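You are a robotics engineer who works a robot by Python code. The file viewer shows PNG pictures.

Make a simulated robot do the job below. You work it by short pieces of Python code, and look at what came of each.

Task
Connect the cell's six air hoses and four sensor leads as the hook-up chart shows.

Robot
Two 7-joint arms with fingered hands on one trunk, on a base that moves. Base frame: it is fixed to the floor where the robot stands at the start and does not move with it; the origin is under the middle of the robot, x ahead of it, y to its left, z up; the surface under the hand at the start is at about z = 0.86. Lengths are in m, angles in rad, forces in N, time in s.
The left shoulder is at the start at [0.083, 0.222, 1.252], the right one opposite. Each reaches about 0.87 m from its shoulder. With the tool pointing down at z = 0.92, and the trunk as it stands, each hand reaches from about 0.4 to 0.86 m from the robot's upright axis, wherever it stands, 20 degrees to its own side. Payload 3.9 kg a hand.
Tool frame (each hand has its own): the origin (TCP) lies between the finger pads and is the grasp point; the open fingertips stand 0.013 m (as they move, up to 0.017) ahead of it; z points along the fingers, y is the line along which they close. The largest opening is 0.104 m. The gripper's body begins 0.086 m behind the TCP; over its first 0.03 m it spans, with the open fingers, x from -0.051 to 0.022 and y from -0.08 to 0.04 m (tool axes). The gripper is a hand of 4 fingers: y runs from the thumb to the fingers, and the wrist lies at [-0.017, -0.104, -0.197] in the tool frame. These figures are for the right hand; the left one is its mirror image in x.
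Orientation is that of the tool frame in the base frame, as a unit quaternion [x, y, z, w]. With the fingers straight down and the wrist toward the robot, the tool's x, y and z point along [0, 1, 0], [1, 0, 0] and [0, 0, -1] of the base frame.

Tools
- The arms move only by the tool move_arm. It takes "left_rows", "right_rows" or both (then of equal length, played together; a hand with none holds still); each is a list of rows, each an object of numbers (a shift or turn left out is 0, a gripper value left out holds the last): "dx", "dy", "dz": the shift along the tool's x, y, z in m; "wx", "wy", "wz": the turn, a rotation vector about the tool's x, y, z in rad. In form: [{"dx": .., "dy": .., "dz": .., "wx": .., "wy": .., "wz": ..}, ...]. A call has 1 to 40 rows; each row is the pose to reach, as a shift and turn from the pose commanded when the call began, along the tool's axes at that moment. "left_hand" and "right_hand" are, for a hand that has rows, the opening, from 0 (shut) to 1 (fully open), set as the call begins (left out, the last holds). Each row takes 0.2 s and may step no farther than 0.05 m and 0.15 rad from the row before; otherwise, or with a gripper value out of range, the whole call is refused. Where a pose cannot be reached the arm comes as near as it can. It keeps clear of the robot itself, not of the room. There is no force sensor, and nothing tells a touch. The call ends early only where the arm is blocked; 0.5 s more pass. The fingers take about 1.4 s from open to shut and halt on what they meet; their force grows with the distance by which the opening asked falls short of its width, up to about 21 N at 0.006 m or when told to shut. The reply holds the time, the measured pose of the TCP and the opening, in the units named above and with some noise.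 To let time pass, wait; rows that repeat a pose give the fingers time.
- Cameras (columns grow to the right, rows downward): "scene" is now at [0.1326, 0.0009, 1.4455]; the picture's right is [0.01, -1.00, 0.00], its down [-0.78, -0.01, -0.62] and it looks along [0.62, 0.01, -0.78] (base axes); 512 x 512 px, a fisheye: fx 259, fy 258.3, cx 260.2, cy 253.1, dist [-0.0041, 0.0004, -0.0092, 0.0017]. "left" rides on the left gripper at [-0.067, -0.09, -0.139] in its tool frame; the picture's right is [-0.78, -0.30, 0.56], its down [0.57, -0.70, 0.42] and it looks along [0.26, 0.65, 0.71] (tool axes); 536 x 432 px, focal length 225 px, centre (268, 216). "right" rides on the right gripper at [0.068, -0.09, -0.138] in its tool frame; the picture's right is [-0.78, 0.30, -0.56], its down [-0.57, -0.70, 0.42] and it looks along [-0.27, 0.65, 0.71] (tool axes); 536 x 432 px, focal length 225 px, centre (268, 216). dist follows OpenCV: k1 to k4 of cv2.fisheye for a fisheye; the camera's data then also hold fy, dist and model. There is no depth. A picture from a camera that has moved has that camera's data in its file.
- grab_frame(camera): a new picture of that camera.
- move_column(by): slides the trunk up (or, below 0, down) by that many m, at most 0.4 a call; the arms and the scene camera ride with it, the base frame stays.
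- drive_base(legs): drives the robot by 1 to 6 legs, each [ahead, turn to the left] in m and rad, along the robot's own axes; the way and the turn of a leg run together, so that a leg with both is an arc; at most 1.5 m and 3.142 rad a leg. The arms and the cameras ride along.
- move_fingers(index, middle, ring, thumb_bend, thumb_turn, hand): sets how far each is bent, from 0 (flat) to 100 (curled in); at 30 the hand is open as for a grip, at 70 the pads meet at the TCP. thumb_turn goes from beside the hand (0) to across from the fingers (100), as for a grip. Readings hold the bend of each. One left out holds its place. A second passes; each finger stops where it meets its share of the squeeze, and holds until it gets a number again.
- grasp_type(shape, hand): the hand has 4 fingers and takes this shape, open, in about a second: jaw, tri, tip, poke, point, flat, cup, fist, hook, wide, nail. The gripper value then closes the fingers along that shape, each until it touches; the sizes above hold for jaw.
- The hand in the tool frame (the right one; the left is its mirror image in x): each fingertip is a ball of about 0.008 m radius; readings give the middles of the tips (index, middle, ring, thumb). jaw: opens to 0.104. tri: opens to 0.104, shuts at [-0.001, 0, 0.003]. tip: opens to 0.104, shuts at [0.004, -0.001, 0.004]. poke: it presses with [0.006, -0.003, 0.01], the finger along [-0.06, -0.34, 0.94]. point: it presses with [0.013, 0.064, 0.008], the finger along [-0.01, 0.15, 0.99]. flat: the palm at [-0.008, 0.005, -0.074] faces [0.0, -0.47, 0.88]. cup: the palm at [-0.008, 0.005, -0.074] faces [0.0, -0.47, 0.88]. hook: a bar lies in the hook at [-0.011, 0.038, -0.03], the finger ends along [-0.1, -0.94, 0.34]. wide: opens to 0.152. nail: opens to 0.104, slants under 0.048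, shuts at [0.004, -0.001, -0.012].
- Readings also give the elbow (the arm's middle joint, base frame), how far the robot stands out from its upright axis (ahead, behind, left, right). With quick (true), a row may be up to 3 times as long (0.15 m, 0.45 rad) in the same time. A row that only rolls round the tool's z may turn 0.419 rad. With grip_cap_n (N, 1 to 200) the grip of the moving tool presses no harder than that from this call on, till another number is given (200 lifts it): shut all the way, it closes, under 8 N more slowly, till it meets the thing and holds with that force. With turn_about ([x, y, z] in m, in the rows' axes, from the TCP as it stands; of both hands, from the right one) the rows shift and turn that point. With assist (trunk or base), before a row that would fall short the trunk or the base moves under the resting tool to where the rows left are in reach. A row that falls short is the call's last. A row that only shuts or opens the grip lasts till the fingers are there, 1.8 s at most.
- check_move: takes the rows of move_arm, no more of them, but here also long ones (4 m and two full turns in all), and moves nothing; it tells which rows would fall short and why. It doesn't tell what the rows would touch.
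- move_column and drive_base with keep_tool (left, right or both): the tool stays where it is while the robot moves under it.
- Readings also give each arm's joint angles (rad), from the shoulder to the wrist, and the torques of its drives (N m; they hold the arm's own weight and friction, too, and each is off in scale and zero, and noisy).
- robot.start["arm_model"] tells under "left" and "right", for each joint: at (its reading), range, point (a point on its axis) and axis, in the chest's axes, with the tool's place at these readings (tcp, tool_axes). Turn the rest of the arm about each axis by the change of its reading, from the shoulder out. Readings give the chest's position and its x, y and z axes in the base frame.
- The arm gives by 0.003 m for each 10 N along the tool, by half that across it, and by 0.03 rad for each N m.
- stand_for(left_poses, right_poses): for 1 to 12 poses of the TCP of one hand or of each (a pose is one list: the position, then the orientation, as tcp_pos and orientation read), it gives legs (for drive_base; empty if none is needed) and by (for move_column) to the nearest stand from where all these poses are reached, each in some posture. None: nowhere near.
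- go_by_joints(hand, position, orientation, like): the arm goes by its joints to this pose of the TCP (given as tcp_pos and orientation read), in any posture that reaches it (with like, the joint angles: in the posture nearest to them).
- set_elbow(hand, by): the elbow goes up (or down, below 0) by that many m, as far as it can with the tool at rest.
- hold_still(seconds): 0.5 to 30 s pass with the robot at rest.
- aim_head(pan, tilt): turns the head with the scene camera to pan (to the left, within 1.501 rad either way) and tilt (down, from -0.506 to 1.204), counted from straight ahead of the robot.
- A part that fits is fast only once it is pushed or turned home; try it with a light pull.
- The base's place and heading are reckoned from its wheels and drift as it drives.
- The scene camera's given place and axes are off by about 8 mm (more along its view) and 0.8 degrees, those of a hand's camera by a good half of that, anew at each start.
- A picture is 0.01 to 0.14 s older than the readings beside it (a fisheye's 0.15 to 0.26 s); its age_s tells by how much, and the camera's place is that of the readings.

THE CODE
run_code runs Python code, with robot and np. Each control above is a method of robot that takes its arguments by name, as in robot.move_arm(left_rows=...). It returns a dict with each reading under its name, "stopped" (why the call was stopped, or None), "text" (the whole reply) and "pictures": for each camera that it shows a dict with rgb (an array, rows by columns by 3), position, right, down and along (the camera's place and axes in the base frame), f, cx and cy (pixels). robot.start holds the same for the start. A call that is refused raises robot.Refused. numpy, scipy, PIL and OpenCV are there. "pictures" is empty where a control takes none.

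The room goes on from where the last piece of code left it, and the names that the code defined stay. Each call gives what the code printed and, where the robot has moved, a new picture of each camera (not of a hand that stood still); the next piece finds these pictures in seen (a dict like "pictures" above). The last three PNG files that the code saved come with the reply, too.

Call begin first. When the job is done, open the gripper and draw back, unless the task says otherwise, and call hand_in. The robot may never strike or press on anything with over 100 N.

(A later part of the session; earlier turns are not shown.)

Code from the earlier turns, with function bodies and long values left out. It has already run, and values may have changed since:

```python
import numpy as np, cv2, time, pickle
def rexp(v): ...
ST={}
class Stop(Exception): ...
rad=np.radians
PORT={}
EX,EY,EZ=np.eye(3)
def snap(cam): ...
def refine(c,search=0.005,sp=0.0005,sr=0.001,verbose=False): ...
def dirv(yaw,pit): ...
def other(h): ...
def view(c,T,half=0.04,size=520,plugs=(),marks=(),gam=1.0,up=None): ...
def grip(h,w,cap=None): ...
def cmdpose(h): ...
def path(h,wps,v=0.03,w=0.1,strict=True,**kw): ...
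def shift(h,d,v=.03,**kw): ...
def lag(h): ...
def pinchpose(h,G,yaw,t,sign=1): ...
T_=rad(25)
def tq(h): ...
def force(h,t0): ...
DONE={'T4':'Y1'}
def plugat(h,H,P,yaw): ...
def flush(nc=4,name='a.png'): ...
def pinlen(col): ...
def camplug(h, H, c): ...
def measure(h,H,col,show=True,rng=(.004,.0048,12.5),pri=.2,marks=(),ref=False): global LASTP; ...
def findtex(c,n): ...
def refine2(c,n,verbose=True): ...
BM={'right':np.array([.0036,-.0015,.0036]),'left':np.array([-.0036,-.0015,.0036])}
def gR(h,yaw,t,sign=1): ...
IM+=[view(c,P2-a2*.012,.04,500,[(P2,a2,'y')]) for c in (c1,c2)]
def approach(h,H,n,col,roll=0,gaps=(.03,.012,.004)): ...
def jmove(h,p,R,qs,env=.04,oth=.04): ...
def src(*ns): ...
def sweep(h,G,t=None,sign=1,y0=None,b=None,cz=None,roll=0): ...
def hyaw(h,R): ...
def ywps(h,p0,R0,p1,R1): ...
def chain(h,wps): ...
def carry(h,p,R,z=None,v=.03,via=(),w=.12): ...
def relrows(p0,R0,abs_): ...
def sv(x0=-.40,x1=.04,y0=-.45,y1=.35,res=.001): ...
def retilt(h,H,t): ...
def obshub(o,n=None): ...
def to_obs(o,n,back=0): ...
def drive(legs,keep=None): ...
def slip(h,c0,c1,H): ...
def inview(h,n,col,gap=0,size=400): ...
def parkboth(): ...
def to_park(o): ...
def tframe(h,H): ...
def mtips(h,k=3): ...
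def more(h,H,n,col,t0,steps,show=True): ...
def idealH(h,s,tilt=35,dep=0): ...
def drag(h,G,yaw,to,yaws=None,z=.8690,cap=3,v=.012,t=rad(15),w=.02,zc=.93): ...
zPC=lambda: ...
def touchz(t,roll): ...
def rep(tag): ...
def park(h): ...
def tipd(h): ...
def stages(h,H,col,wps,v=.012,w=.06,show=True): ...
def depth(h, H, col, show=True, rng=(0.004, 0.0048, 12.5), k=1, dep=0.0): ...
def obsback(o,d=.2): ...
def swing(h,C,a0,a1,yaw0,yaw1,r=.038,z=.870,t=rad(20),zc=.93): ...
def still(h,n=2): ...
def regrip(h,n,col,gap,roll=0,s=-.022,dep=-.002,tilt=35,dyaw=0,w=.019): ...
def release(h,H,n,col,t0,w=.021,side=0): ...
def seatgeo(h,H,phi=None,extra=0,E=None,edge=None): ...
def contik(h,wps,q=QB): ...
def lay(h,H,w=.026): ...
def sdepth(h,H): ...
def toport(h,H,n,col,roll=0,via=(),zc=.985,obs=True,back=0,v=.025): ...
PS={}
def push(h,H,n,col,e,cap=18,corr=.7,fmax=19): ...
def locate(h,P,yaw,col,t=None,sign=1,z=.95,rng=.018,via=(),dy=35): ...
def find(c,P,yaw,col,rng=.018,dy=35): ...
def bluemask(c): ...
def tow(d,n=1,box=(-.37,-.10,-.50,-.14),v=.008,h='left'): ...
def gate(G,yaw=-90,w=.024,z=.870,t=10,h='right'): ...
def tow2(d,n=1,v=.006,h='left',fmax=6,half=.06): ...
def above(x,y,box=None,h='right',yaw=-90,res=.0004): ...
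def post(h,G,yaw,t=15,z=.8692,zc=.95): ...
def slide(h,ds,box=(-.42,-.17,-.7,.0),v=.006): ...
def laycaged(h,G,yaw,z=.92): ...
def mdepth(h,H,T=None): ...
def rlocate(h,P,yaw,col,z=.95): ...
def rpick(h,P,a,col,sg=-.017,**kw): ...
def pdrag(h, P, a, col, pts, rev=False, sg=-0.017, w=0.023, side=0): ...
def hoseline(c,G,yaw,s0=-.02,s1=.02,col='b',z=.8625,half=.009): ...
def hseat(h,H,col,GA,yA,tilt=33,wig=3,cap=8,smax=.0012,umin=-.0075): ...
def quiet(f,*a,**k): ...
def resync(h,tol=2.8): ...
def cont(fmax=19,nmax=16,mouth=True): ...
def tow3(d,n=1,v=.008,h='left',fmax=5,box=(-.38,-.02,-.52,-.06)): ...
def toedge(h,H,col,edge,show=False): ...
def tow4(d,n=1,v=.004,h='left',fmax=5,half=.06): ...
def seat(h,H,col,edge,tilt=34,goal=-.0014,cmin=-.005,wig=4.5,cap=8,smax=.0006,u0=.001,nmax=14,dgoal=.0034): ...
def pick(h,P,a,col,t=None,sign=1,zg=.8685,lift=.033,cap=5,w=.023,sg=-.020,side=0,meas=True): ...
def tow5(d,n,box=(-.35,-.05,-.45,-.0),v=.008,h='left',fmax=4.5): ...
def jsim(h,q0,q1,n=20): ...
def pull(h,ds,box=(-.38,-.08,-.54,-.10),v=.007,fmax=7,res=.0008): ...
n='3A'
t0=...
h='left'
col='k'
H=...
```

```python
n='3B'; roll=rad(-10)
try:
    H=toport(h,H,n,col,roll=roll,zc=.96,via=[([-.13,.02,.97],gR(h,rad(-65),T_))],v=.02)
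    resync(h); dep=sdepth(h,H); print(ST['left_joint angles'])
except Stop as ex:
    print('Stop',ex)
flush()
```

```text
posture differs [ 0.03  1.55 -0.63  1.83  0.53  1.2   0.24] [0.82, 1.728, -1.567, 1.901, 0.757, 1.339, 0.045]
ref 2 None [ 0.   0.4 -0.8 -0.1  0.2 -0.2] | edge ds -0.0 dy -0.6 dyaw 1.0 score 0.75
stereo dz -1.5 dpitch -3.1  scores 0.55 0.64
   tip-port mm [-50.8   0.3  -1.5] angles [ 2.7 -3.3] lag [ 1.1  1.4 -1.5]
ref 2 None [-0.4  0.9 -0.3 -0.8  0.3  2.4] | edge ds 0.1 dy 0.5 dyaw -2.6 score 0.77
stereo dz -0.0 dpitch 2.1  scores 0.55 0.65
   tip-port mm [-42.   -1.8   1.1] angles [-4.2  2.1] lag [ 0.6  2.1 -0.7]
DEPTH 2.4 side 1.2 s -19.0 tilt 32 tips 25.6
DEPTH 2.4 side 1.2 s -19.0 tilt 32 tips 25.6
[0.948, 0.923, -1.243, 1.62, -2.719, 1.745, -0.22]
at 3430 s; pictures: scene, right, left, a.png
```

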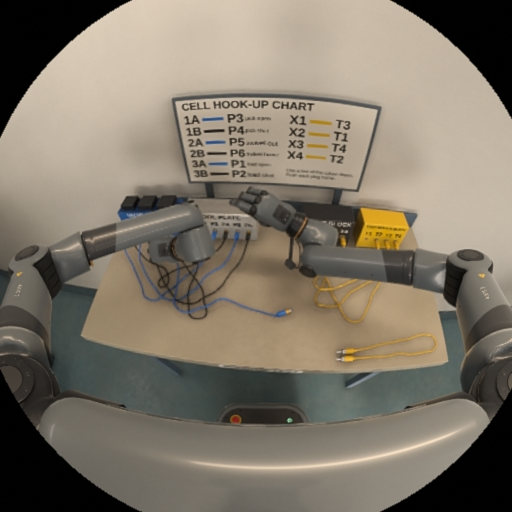

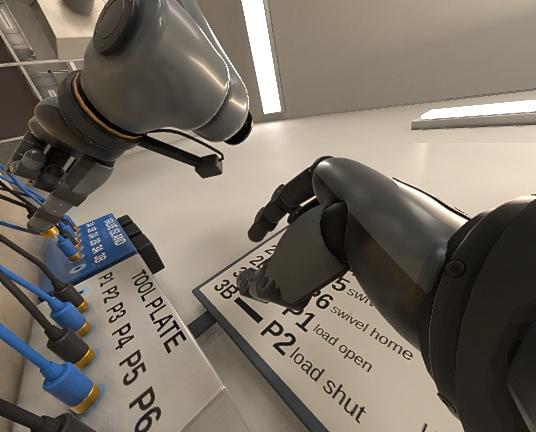

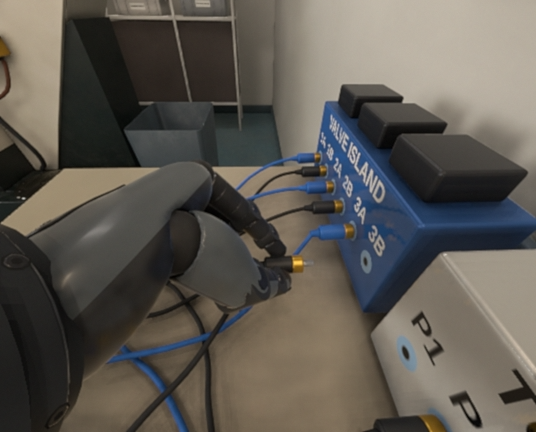

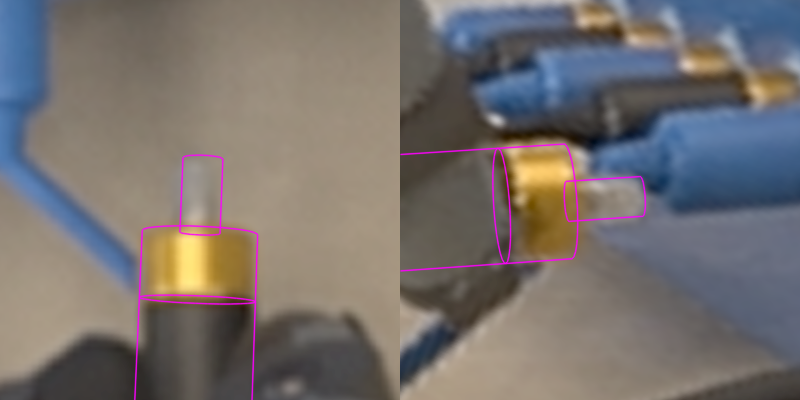

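```python
try:
    grip(h,0,cap=10.5); t0=tq(h)
    H,e=approach(h,H,n,col,roll=roll); sdepth(h,H); print(force(h,t0))
except Stop as ex:
    print('Stop',ex)
flush()
```

```text
ref 2 None [ 0.1  0.1  0.1  0.1 -0.1 -0. ] | edge ds -0.2 dy -0.2 dyaw 0.7 score 0.74
stereo dz 0.3 dpitch 0.1  scores 0.52 0.62
   tip-port mm [-30.2  -0.5   0.1] angles [ 1.7 -0.1] lag [0.3 0.8 0.3]
ref 2 None [-1.2  0.7  0.5  0.7  0.6  0.6] | edge ds 0.0 dy 0.2 dyaw -1.2 score 0.71
stereo dz -1.0 dpitch 0.2  scores 0.50 0.56
   tip-port mm [-11.7  -0.1  -0.3] angles [-0.4  0.2] lag [-1.9  1.8 -0.3]
ref 2 0.65 [-0.4  1.1  0.   0.4 -0.1  0.9] | edge ds -0.1 dy 0.1 dyaw -0.2 score 0.70
stereo dz -0.0 dpitch -0.7  scores 0.50 0.45
   tip-port mm [-4.3  0.7 -1.1] angles [ 1.6 -0.5] lag [-0.5  1.9  0.6]
DEPTH 2.6 side 0.9 s -18.7 tilt 32 tips 25.6
[0.4 0.6 0.1]
at 3435 s; pictures: scene, left, a.png
```

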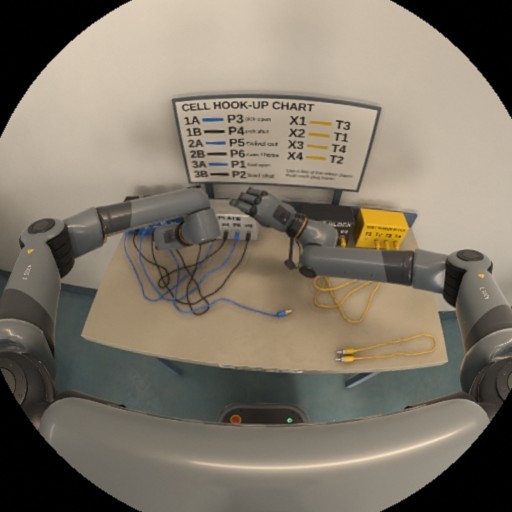

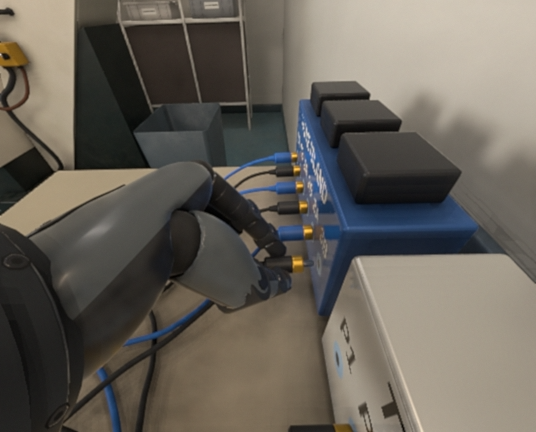

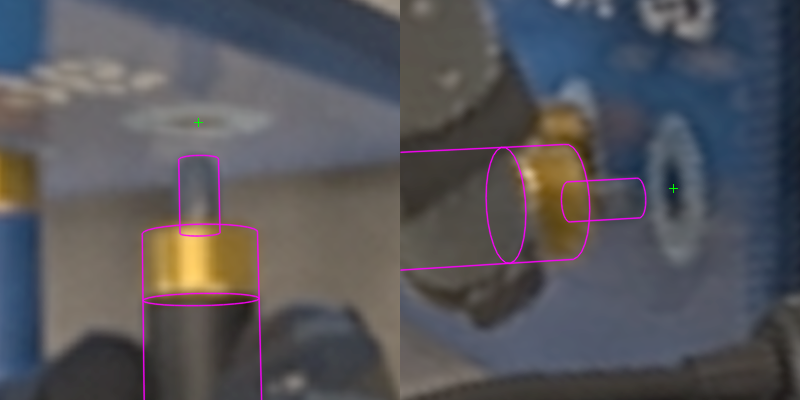

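```python
PS['F']=0
try:
    home,t0=push(h,H,n,col,e,cap=17,fmax=9)
    print(home)
except Stop as ex:
    print('Stop',ex)
flush()
```

```text
gap 9.0 side 1.7 dy 0.0 slip 0.1 (0.99) lag [-0.5 -0.5  0.7] F [1.2 0.2 0.2] 25.6
 gap 9.2 side 0.8 dy 0.0 slip 1.6 (0.99) lag [ 1.2  0.9 -0.6] F [ 3.  -0.2 -0.5] 24.2
 gap 7.2 side 1.4 dy 0.0 slip 1.8 (0.98) lag [ 2.  -0.5  0.6] F [ 6.  -0.4 -1.2] 22.6
 gap 6.1 side 1.7 dy -1.4 slip 2.3 (0.98) lag [ 2.7 -1.8  0.2] F [ 6.7 -1.6 -1.3] 23.6
 gap 5.4 side 1.7 dy -2.8 slip 2.4 (0.98) lag [ 4.2 -2.1 -0.2] F [10.2 -1.6 -0.8] 23.8
no refs 0.46
False
at 3440 s; pictures: scene, left, a.png
```

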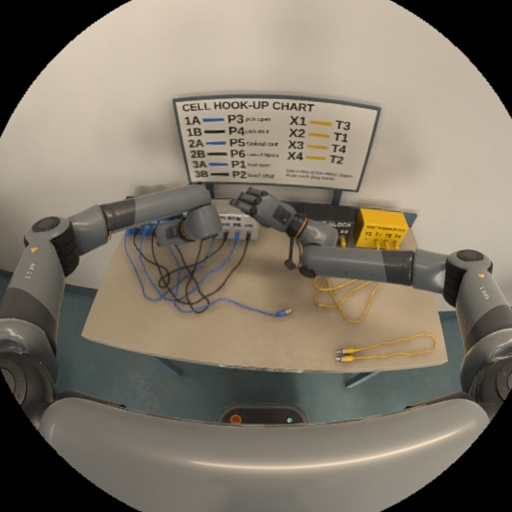

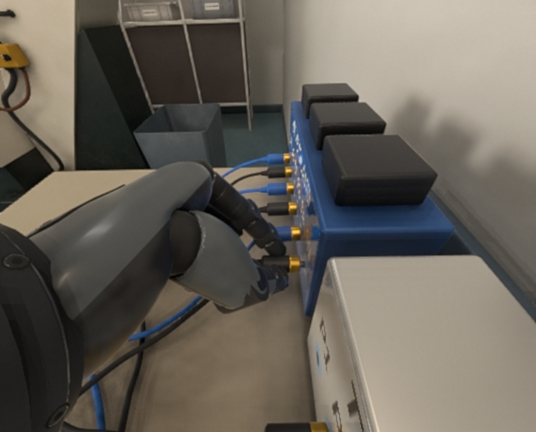

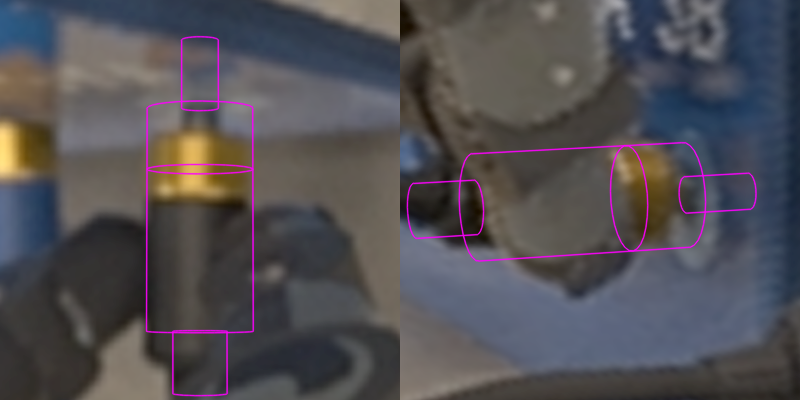

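```python
try:
    home,t0=cont(17); print(home)
except Stop as ex:
    print('Stop',ex)
flush()
```

```text
gap 4.8 side 1.4 dy -4.2 slip 2.5 (0.98) lag [ 5.7 -2.2 -0.6] F [12.7 -2.3 -1.3] 24.1
 gap 0.6 side -0.8 dy -5.6 slip 2.4 (0.98) lag [ 3.9 -1.6  1.1] F [11.  -3.5 -0.9] 23.0
 gap 0.6 side -0.3 dy -5.6 slip 2.9 (0.97) lag [ 5.8 -1.4  1. ] F [15.7 -3.9 -1. ] 23.0
no refs 0.32
True
at 3442 s; pictures: scene, left, a.png
```

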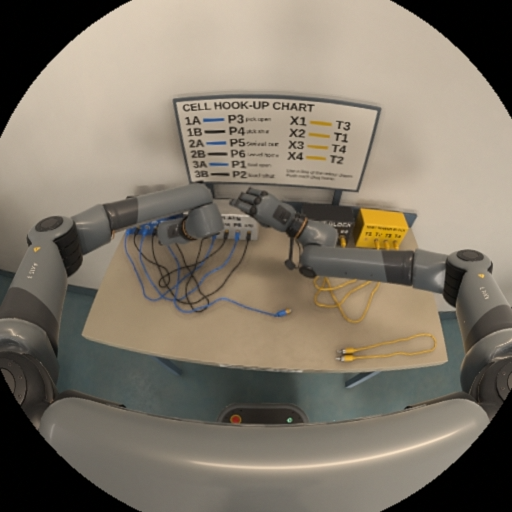

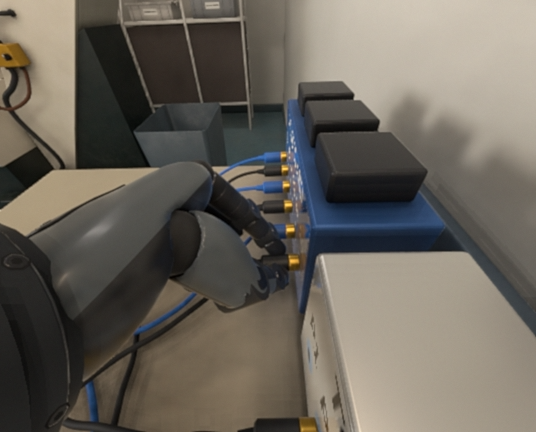

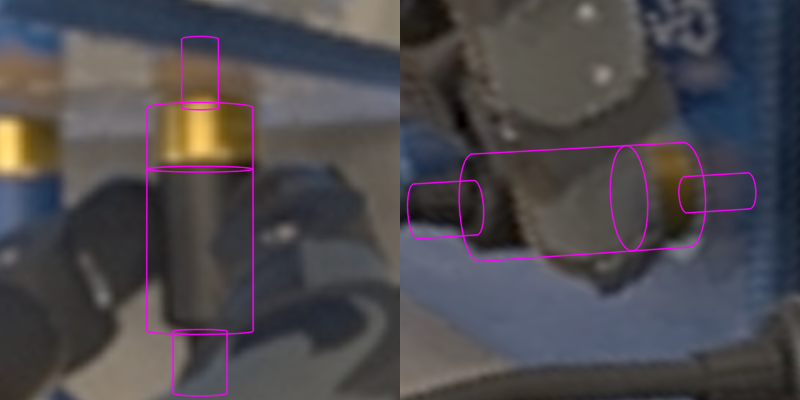

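```python
try:
    release(h,H,n,col,t0,w=.019); DONE[n]='K2'
    shift(h,[0,0,.04]); carry(h,*park(h),z=1.0); to_park(other(h))
except Stop as ex:
    print('Stop',ex)
sv(-.40,.04,-.40,.35,.0008)
flush()
```

```text
pull F [-3.6 -2.9  1.1] from [ 5.3 -3.6 -0.8] moved -1.8
at 3462 s; pictures: scene, right, left, a.png
```

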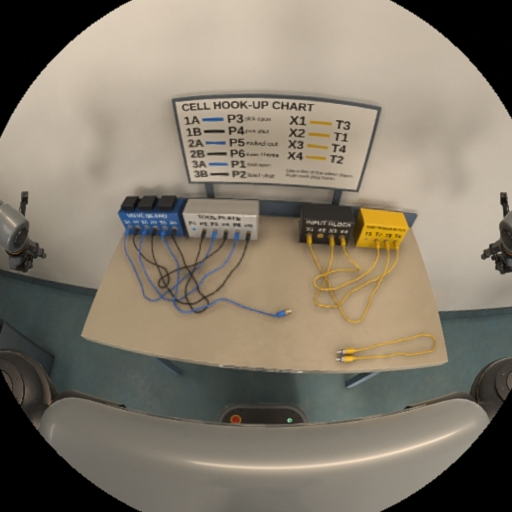

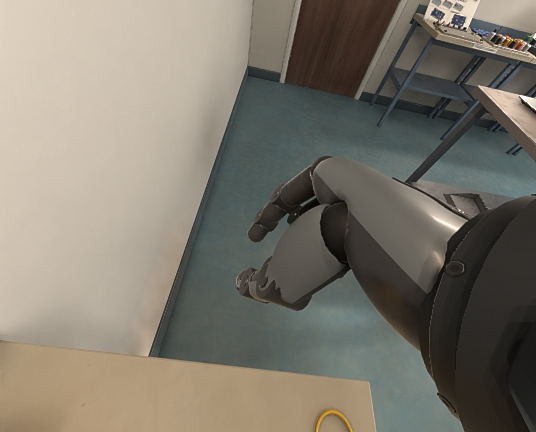

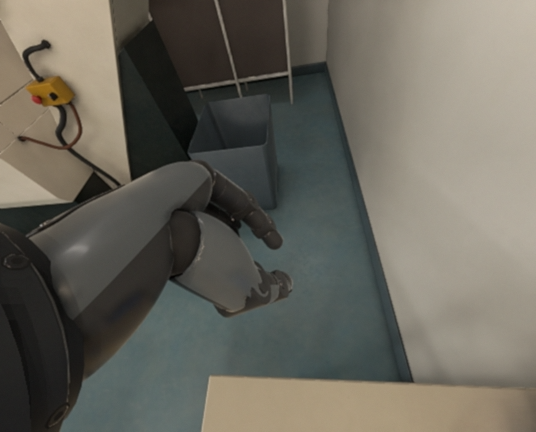

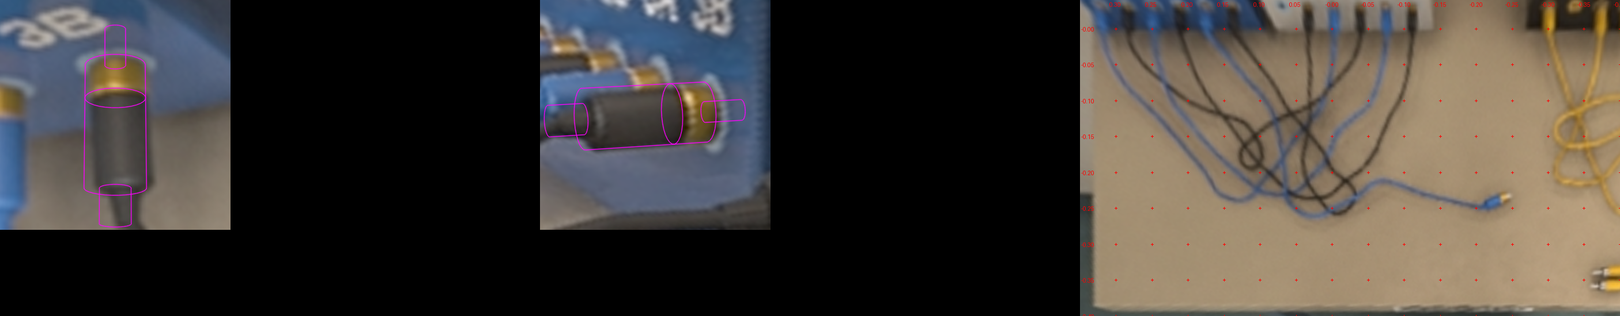

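```python
h='left'; col='b'
try:
    P,a,ok=locate(h,[-.236,-.24],rad(-65),col,z=.98,via=[pinchpose(h,np.array([-.22,-.10,.98]),rad(-20),T_)])
    if ok:
        H=pick(h,P,a,col,lift=.015,sg=-.0165,w=.025); print(mdepth(h,H)[0]*1000)
except Stop as ex: print('Stop',ex)
flush()
```

```text
located [-0.2349 -0.238 ] yaw -67.5 coarse 0.085 fit 0.104 moved 1.7 mm
down 0 [-1.3 -0.5 -0.7] [ 1.2 -1.1 -4. ] closed 0.0097 25.7 -3.2 | 0.0097 25.7 -3.1 | 25.7 -4.9 | 25.7 -0.5 | 25.7 -1.9 | up 0.0089 25.7
edge ds 0.8 dy 0.3 dyaw -0.9 score 0.69
off by height 4.5
6.664581063390363
at 3481 s; pictures: scene, left, a.png
```

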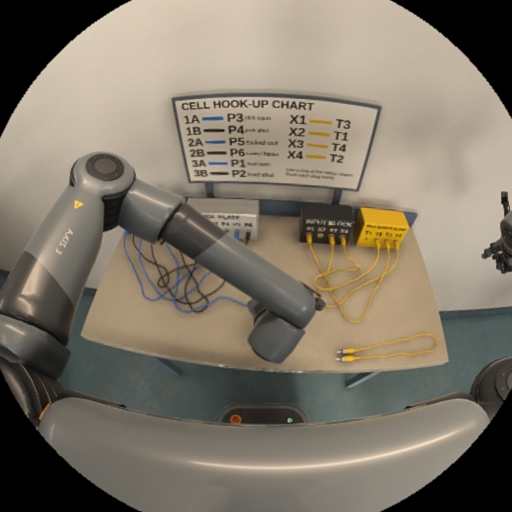

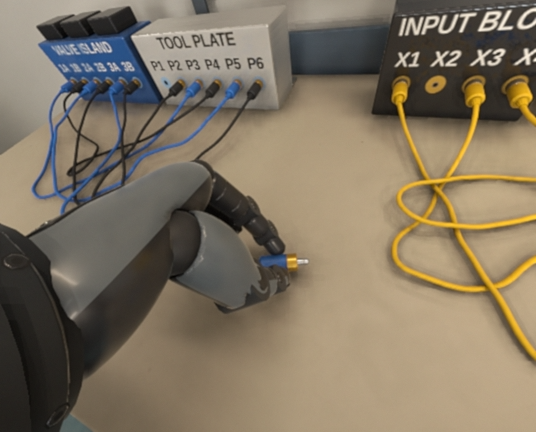

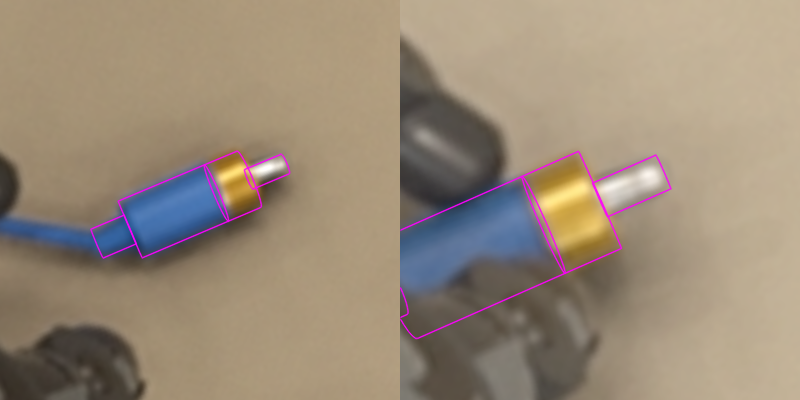

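```python
try:
    stages(h,H,col,[plugat(h,H,[-.16,-.18,.905],rad(-62)),plugat(h,H,[-.105,-.07,.94],rad(-73))],show=False)
    sv(-.40,.04,-.40,.35,.0012)
    toedge(h,H,col,'Pf')
except Stop as ex:
    print('Stop',ex)
sv(-.40,.04,-.40,.35,.0012)
flush()
```

```text
at [-0.17  -0.162  0.911] tips 25.7 0.0089 [ 0.05 -0.13  0.99]
 at [-0.111 -0.05   0.946] tips 25.7 0.0089 [-0.19 -0.36  0.98]
 at [-0.1    0.025  0.95 ] tips 25.7 0.0089 [ 0.15 -0.12  0.95]
 at [-0.06   0.025  0.99 ] tips 24.2 0.0077 [-0.28  1.19  0.86]
 at [-0.019  0.025  0.988] tips 24.2 0.0077 [-0.49  0.98  0.89]
refine left ['P1'] [ 0.2 -0.4  0.2 -0.2 -0.3 -0.3] res 0.02
at 3491 s; pictures: scene, left, a.png
```

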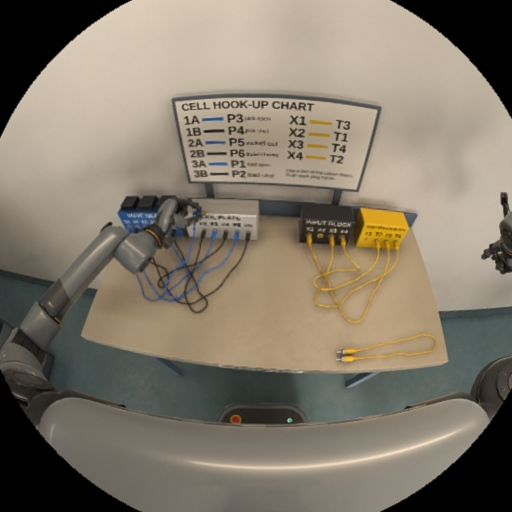

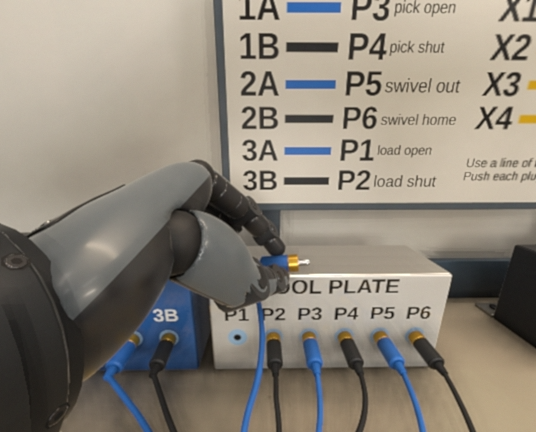

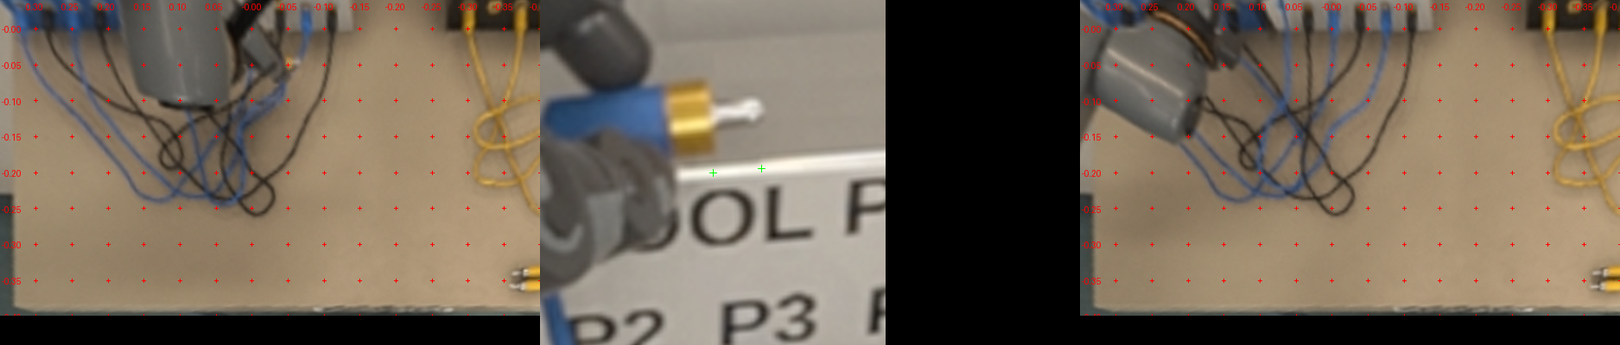

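```python
try:
    H=measure(h,H,col,show=False)
    H,dep=seat(h,H,col,'Pf',u0=.001,dgoal=.0025,smax=.001)
    print(ST['left_joint angles'])
except Stop as ex:
    print('Stop',ex)
flush()
```

```text
edge ds 0.9 dy -1.6 dyaw 3.5 score 0.71
  free 7.4/7.5 [ 1.  -0.   0.7]
  free 6.6/6.5 [ 0.3 -0.   0.3]
off 3.5
  cmd 1.0 at 3.3 lat [-0.1 -0.  -0.1] F 3.7 slip 0.1 1.0 net -0.8 (0.98) 27.0 depth 8.2
  cmd 0.4 at 1.6 lat [-0. -0. -0.] F 3.8 slip -0.2 1.8 net -0.1 (0.98) 27.9 depth 3.2
  cmd -0.2 at 1.2 lat [ 0.2 -0.   0.2] F 1.3 slip -0.5 1.6 net 0.0 (0.98) 27.9 depth 2.9
  cmd -0.8 at -0.6 lat [0.3 0.  0.3] F 1.7 slip -1.1 1.8 net 0.2 (0.97) 26.8 depth -2.2
edge ds 0.9 dy 1.6 dyaw -0.3 score 0.82
seated 25.3 0.0096 depth 3.0
[0.279, 1.005, -0.522, 1.595, -2.117, 0.009, -2.487]
at 3510 s; pictures: scene, left, a.png
```

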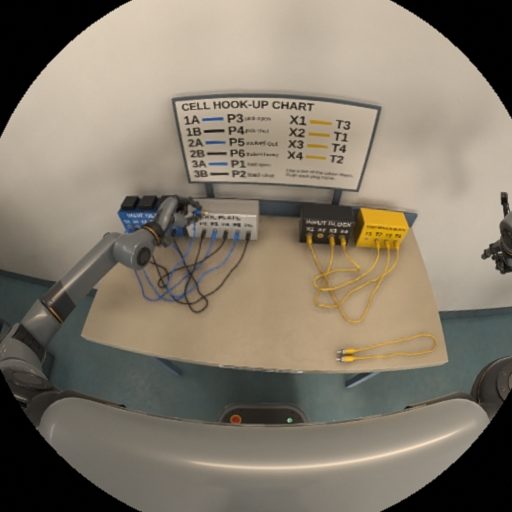

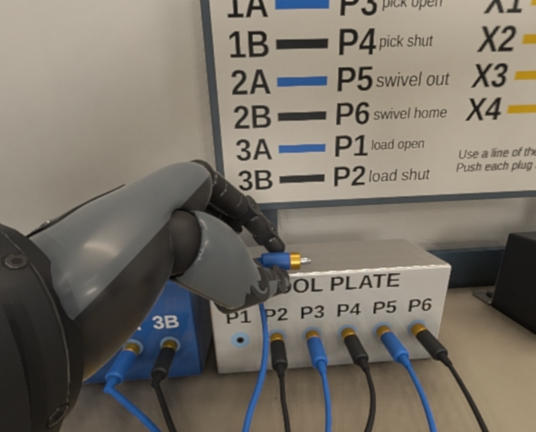

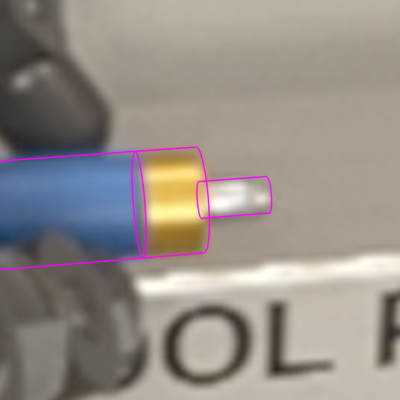

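```python
n='P1'; roll=rad(0)
try:
    H=toport(h,H,n,col,roll=roll,zc=.96,via=[([-.13,.02,.97],gR(h,rad(-65),T_))],v=.02)
    resync(h); dep=sdepth(h,H); print(ST['left_joint angles'])
except Stop as ex:
    print('Stop',ex)
flush()
```

```text
posture differs [ 0.03  1.55 -0.63  1.83  0.53  1.2   0.24] [0.78, 1.73, -1.517, 1.904, 0.756, 1.328, 0.058]
ref 1 0.89 [-0.7  0.9 -0.   0.5  0.4  0.5] | edge ds 0.4 dy 0.1 dyaw -9.3 score 0.67
stereo dz -2.7 dpitch -3.1  scores 0.47 0.74
   tip-port mm [-50.3  -2.2  -5.1] angles [-7.5 -3.1] lag [0.1 0.5 1.9]
ref 1 0.9 [ 0.3 -0.1  0.1  0.  -0.2 -0.1] | edge ds 0.4 dy 0.5 dyaw -1.7 score 0.68
stereo dz 1.5 dpitch 3.1  scores 0.47 0.63
   tip-port mm [-42.2  -1.6   1.7] angles [-3.1  2.8] lag [ 1.8 -0.4  0.7]
DEPTH 2.9 side 1.6 s -19.2 tilt 32 tips 26.7
DEPTH 2.9 side 1.6 s -19.2 tilt 32 tips 26.7
[0.906, 0.773, -1.101, 1.569, -2.677, 1.82, -0.133]
at 3529 s; pictures: scene, right, left, a.png
```

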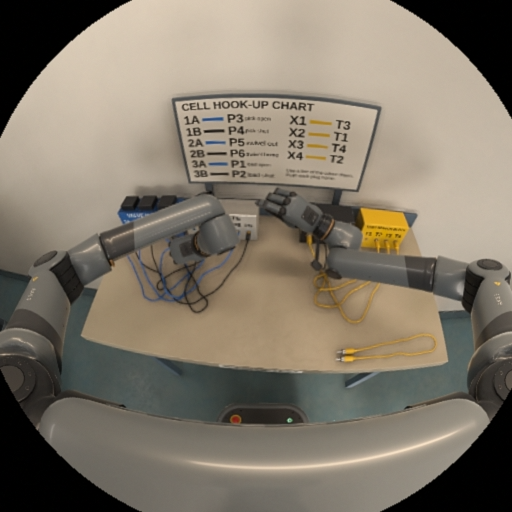

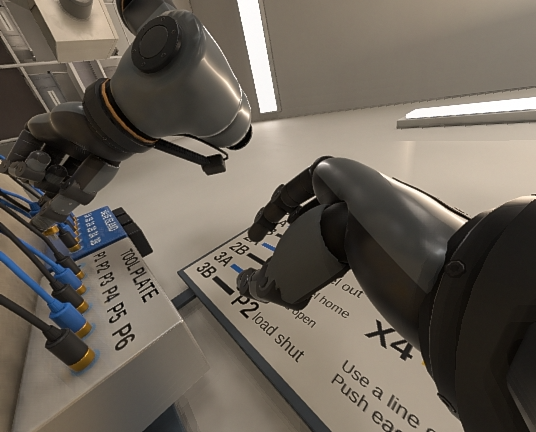

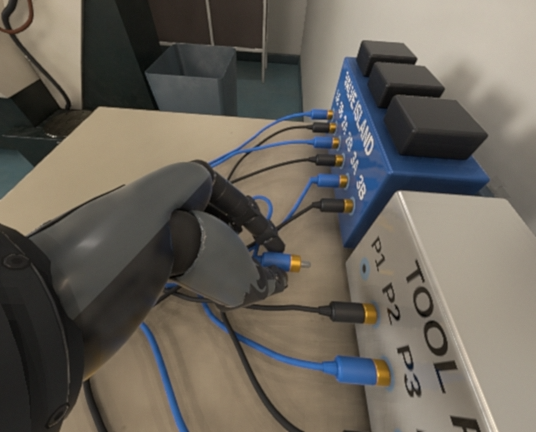

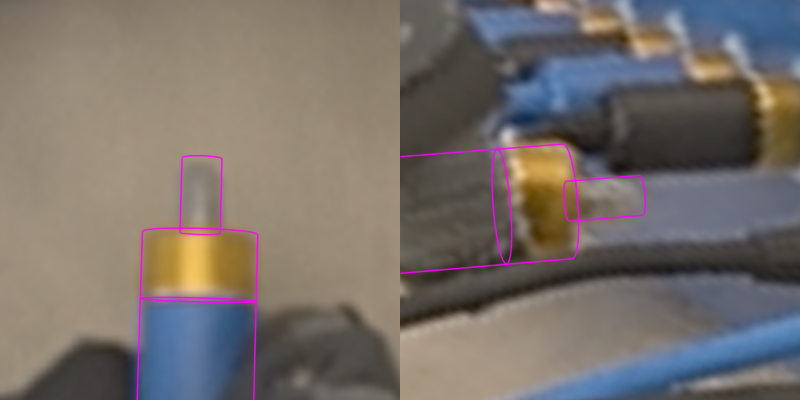

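```python
try:
    grip(h,0,cap=10.5); t0=tq(h)
    H,e=approach(h,H,n,col,roll=roll); sdepth(h,H); print(force(h,t0))
except Stop as ex:
    print('Stop',ex)
flush()
```

```text
ref 2 0.84 [-0.7  0.  -0.4 -0.4  0.1  0.1] | edge ds -0.1 dy -0.1 dyaw 0.3 score 0.66
stereo dz 0.9 dpitch 4.6  scores 0.43 0.70
   tip-port mm [-29.7  -1.9   2.2] angles [-2.2  4.7] lag [-0.5  0.4 -0.1]
ref 1 0.62 [-0.6  0.5  0.2  0.3  0.3  0.2] | edge ds -0.2 dy -0.3 dyaw 1.2 score 0.61
stereo dz -2.4 dpitch -0.6  scores 0.40 0.44
   tip-port mm [-13.    2.8  -3.2] angles [ 3.1 -0.7] lag [0.7 0.2 1. ]
no refs 0.13
edge ds 0.0 dy 0.3 dyaw -1.8 score 0.60
stereo dz -2.2 dpitch 0.4  scores 0.39 0.51
   tip-port mm [-2.  -0.5 -1.6] angles [-1.1 -0. ] lag [ 0.  -0.1  0.6]
DEPTH 4.4 side 1.1 s -19.2 tilt 28 tips 25.6
[-0.1  0.9  0.2]
at 3533 s; pictures: scene, left, a.png
```

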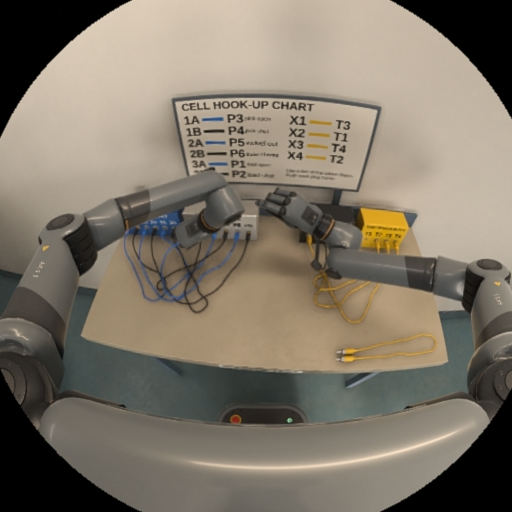

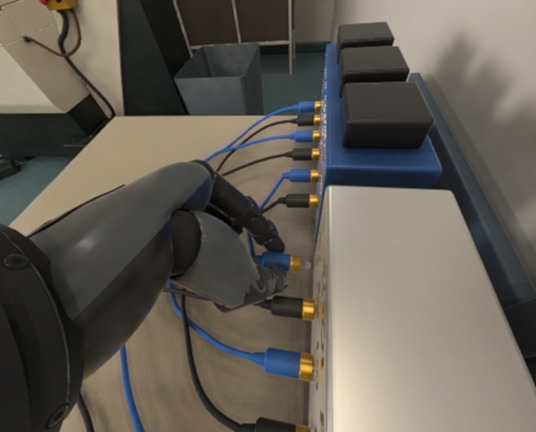

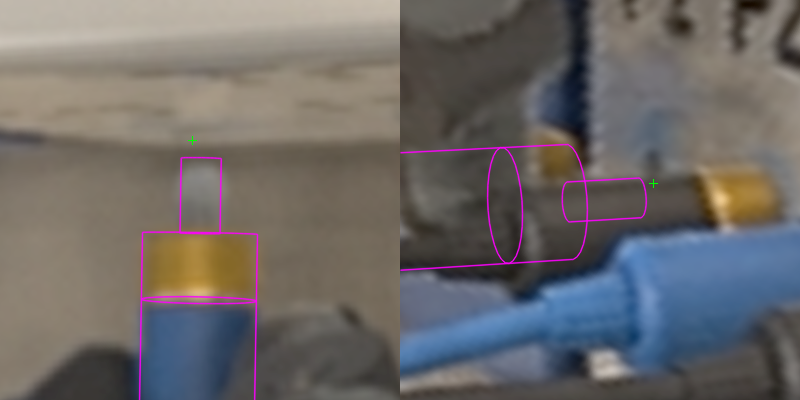

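```python
try:
    shift(h,[-.003,.0009,0],v=.002)
    c=refine2(snap(h),n); co=refine(snap(other(h)))
    g=.0055+pinlen(col)
    for cc in (c,co):
        IM.append(view(cc,PORT[n]-[.008,0,0],.02,400,gam=.75)); IM.append(view(cc,PORT[n]-[.008,0,0],.02,400,[(PORT[n]-[g,0,0],EX,col)],[PORT[n]],gam=.75))
    print(lag(h))
except Stop as ex:
    print('Stop',ex)
flush()
```

```text
ref 1 0.57 [-0.5 -0.3 -0.2 -0.2  0.3  0.1] | [-0.8  1.2  0.8]
at 3534 s; pictures: scene, a.png
```

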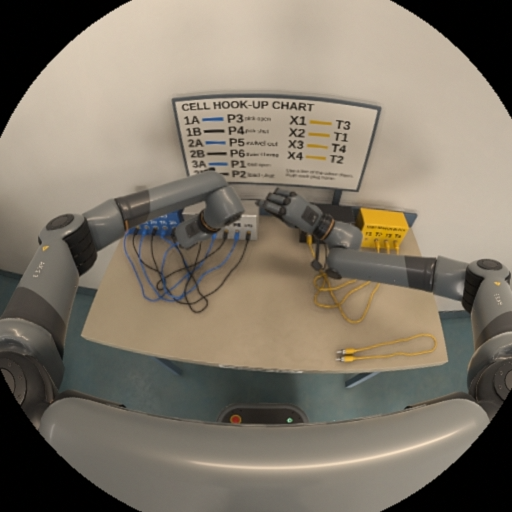

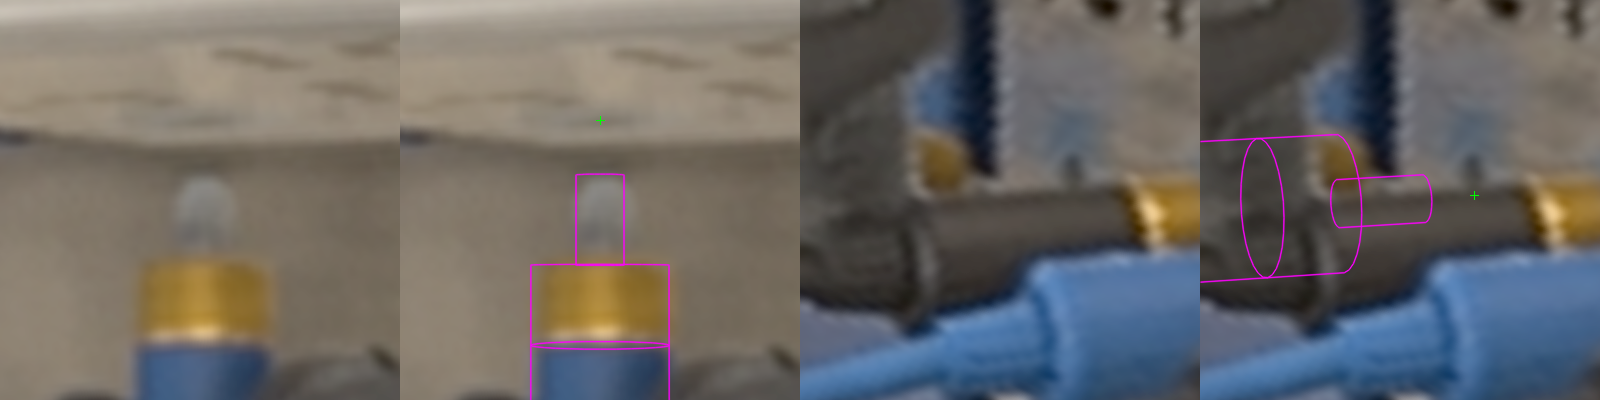

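```python
e=np.array([-.0055,-.0005,0]); PS['F']=0
_,_,p,R=camplug(h,H,c); H=(R.T@(PORT[n]+e-[pinlen(col),0,0]-p),R.T@dirv(rad(-1),0)); sdepth(h,H)
try:
    home,t0=push(h,H,n,col,e,cap=16,fmax=9)
    print(home)
except Stop as ex:
    print('Stop',ex)
flush()
```

```text
DEPTH 4.8 side 1.7 s -18.9 tilt 27 tips 25.6
 gap 11.3 side 1.2 dy 0.0 slip 0.0 (1.00) lag [ 1.   0.6 -0.8] F [ 0.5  0.3 -0.3] 25.6
 gap 7.4 side 2.0 dy 0.0 slip 0.0 (0.99) lag [ 0.2 -0.7  0.3] F [ 0.1  0.1 -0.2] 25.6
 gap 6.9 side -0.7 dy -1.4 slip 1.4 (0.98) lag [0.6 1.  0.4] F [ 2.  -0.7 -1.2] 23.9
 gap 6.7 side -0.8 dy -0.9 slip 1.6 (0.98) lag [2.5 1.6 0.7] F [ 3.  -0.9 -1.1] 24.1
 gap 5.9 side 0.5 dy -0.3 slip 2.1 (0.97) lag [ 3.4  0.7 -0.3] F [ 5.7 -1.2 -1.3] 23.6
 gap 6.2 side 1.6 dy -1.2 slip 2.6 (0.97) lag [ 5.6 -1.1 -0.3] F [ 9.8 -2.  -0.9] 23.6
no refs None
False
at 3540 s; pictures: scene, left, a.png
```

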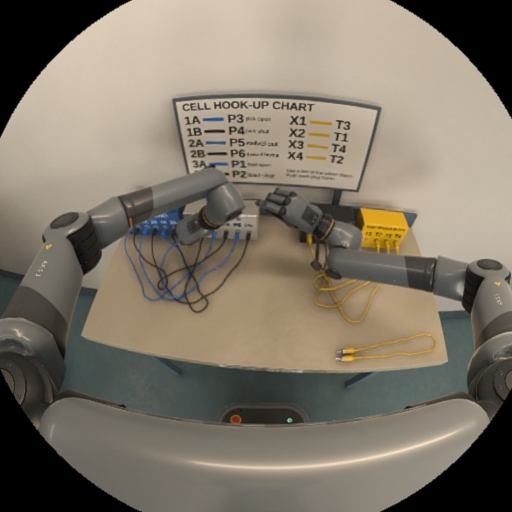

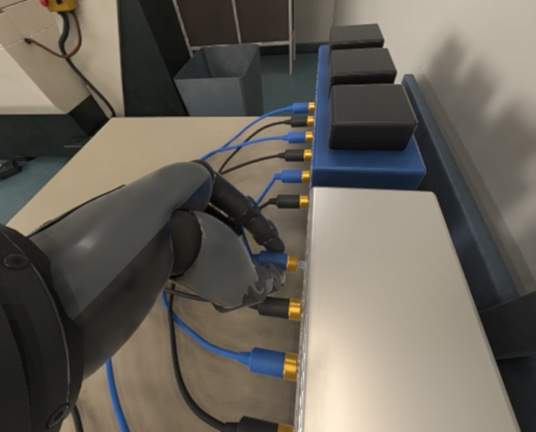

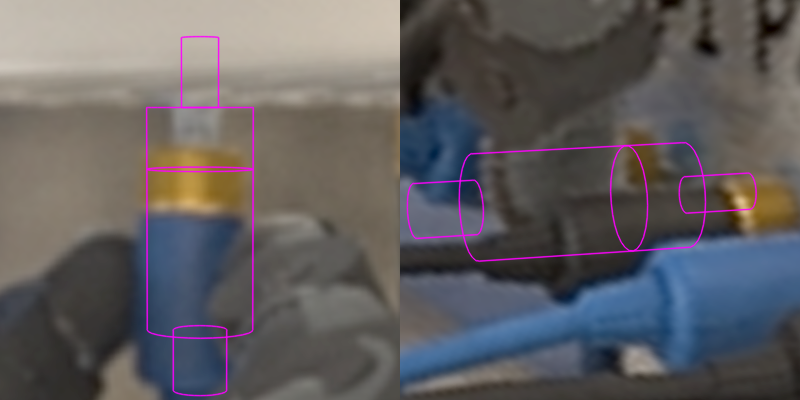

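```python
try:
    p0,R0=cmdpose(h); C=p0+R0@BM[h]; Q=rexp(np.array([0,rad(-4),0]))
    path(h,[(C+Q@(p0-C)+[0,-.001,-.0005],Q@R0)],v=.002,w=.04); print(force(h,t0),lag(h),tipd(h)); inview(h,n,col)
    more(h,H,n,col,t0,[(2.2,-1,-.3)])
except Stop as ex:
    print('Stop',ex)
flush()
```

```text
[10.9 -1.4 -1.6] [ 6.3 -0.5 -0.4] 24.4
no refs 0.29
(2.2, -1, -0.3) lag [ 8.4 -2.1 -0.5] F [12.7 -2.5 -0.2] [ 0.0031 -0.0113  0.0026]
no refs 0.25
at 3541 s; pictures: scene, left, a.png
```

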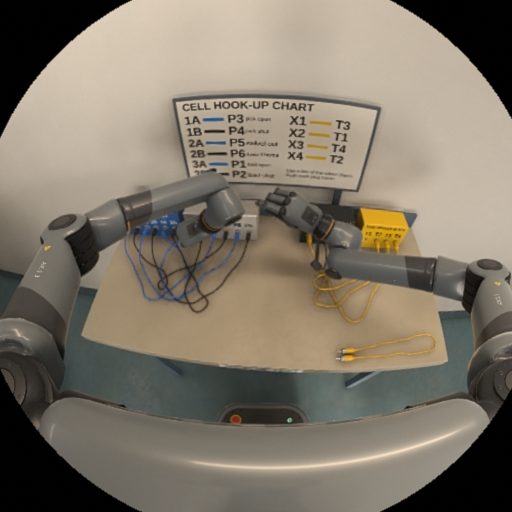

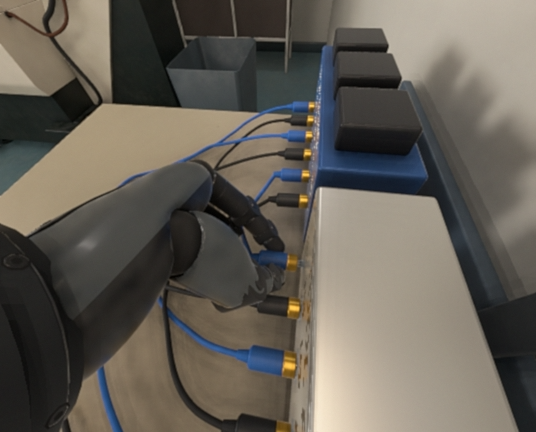

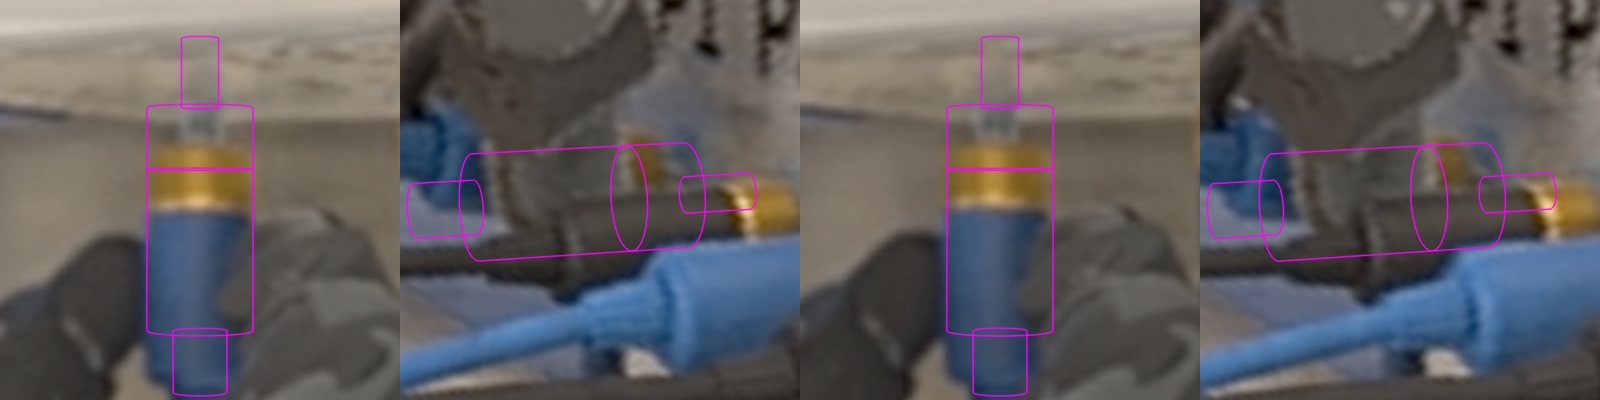

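```python
try:
    more(h,H,n,col,t0,[(-.5,.6,-1.6),(0,.4,-1.5)])
except Stop as ex:
    print('Stop',ex)
flush()
```

```text
(-0.5, 0.6, -1.6) lag [ 6.  -0.8 -0.5] F [13.5 -1.7 -2.4] [ 0.0028 -0.0105  0.0013]
no refs 0.18
(0, 0.4, -1.5) lag [ 5.7 -0.4  1.1] F [12.9 -1.7 -2.5] [ 0.0028 -0.0105  0.0013]
no refs 0.23
at 3542 s; pictures: scene, a.png
```

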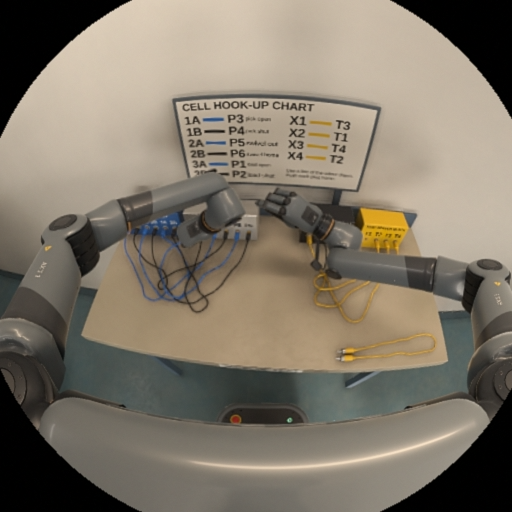

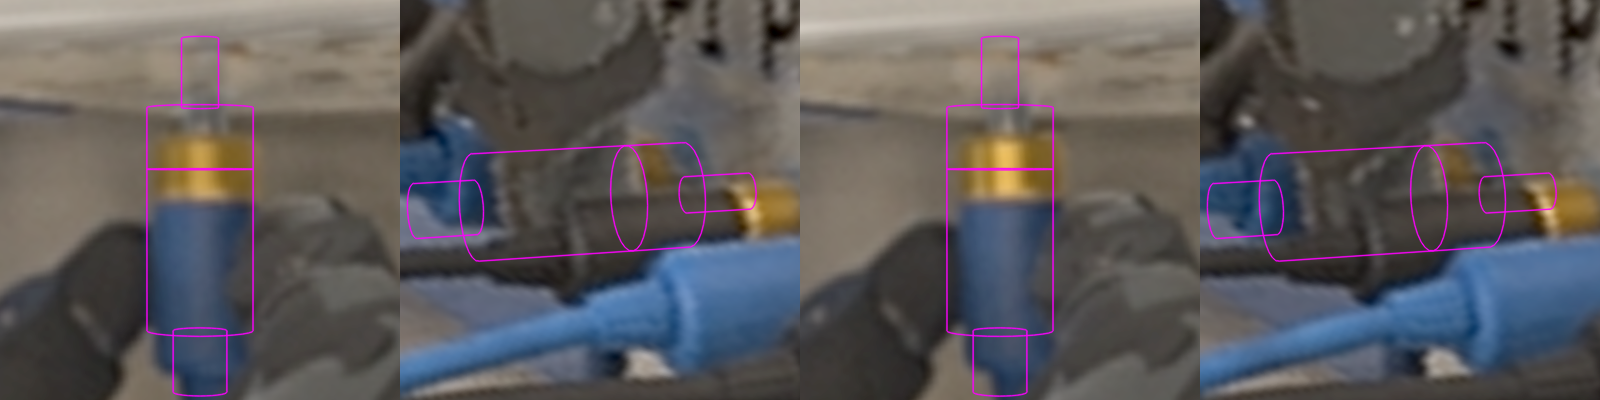

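```python
try:
    more(h,H,n,col,t0,[(1.6,0,-1.0),(1.6,0,-.5)])
except Stop as ex:
    print('Stop',ex)
flush()
```

```text
(1.6, 0, -1.0) lag [ 6.6  0.4 -1.3] F [13.4 -1.8 -2.5] [ 0.0028 -0.0105  0.0013]
no refs 0.23
(1.6, 0, -0.5) lag [ 5.2  0.9 -0.1] F [11.3 -1.1 -2.3] [ 0.0006 -0.0112  0.0018]
no refs None
at 3544 s; pictures: scene, left, a.png
```

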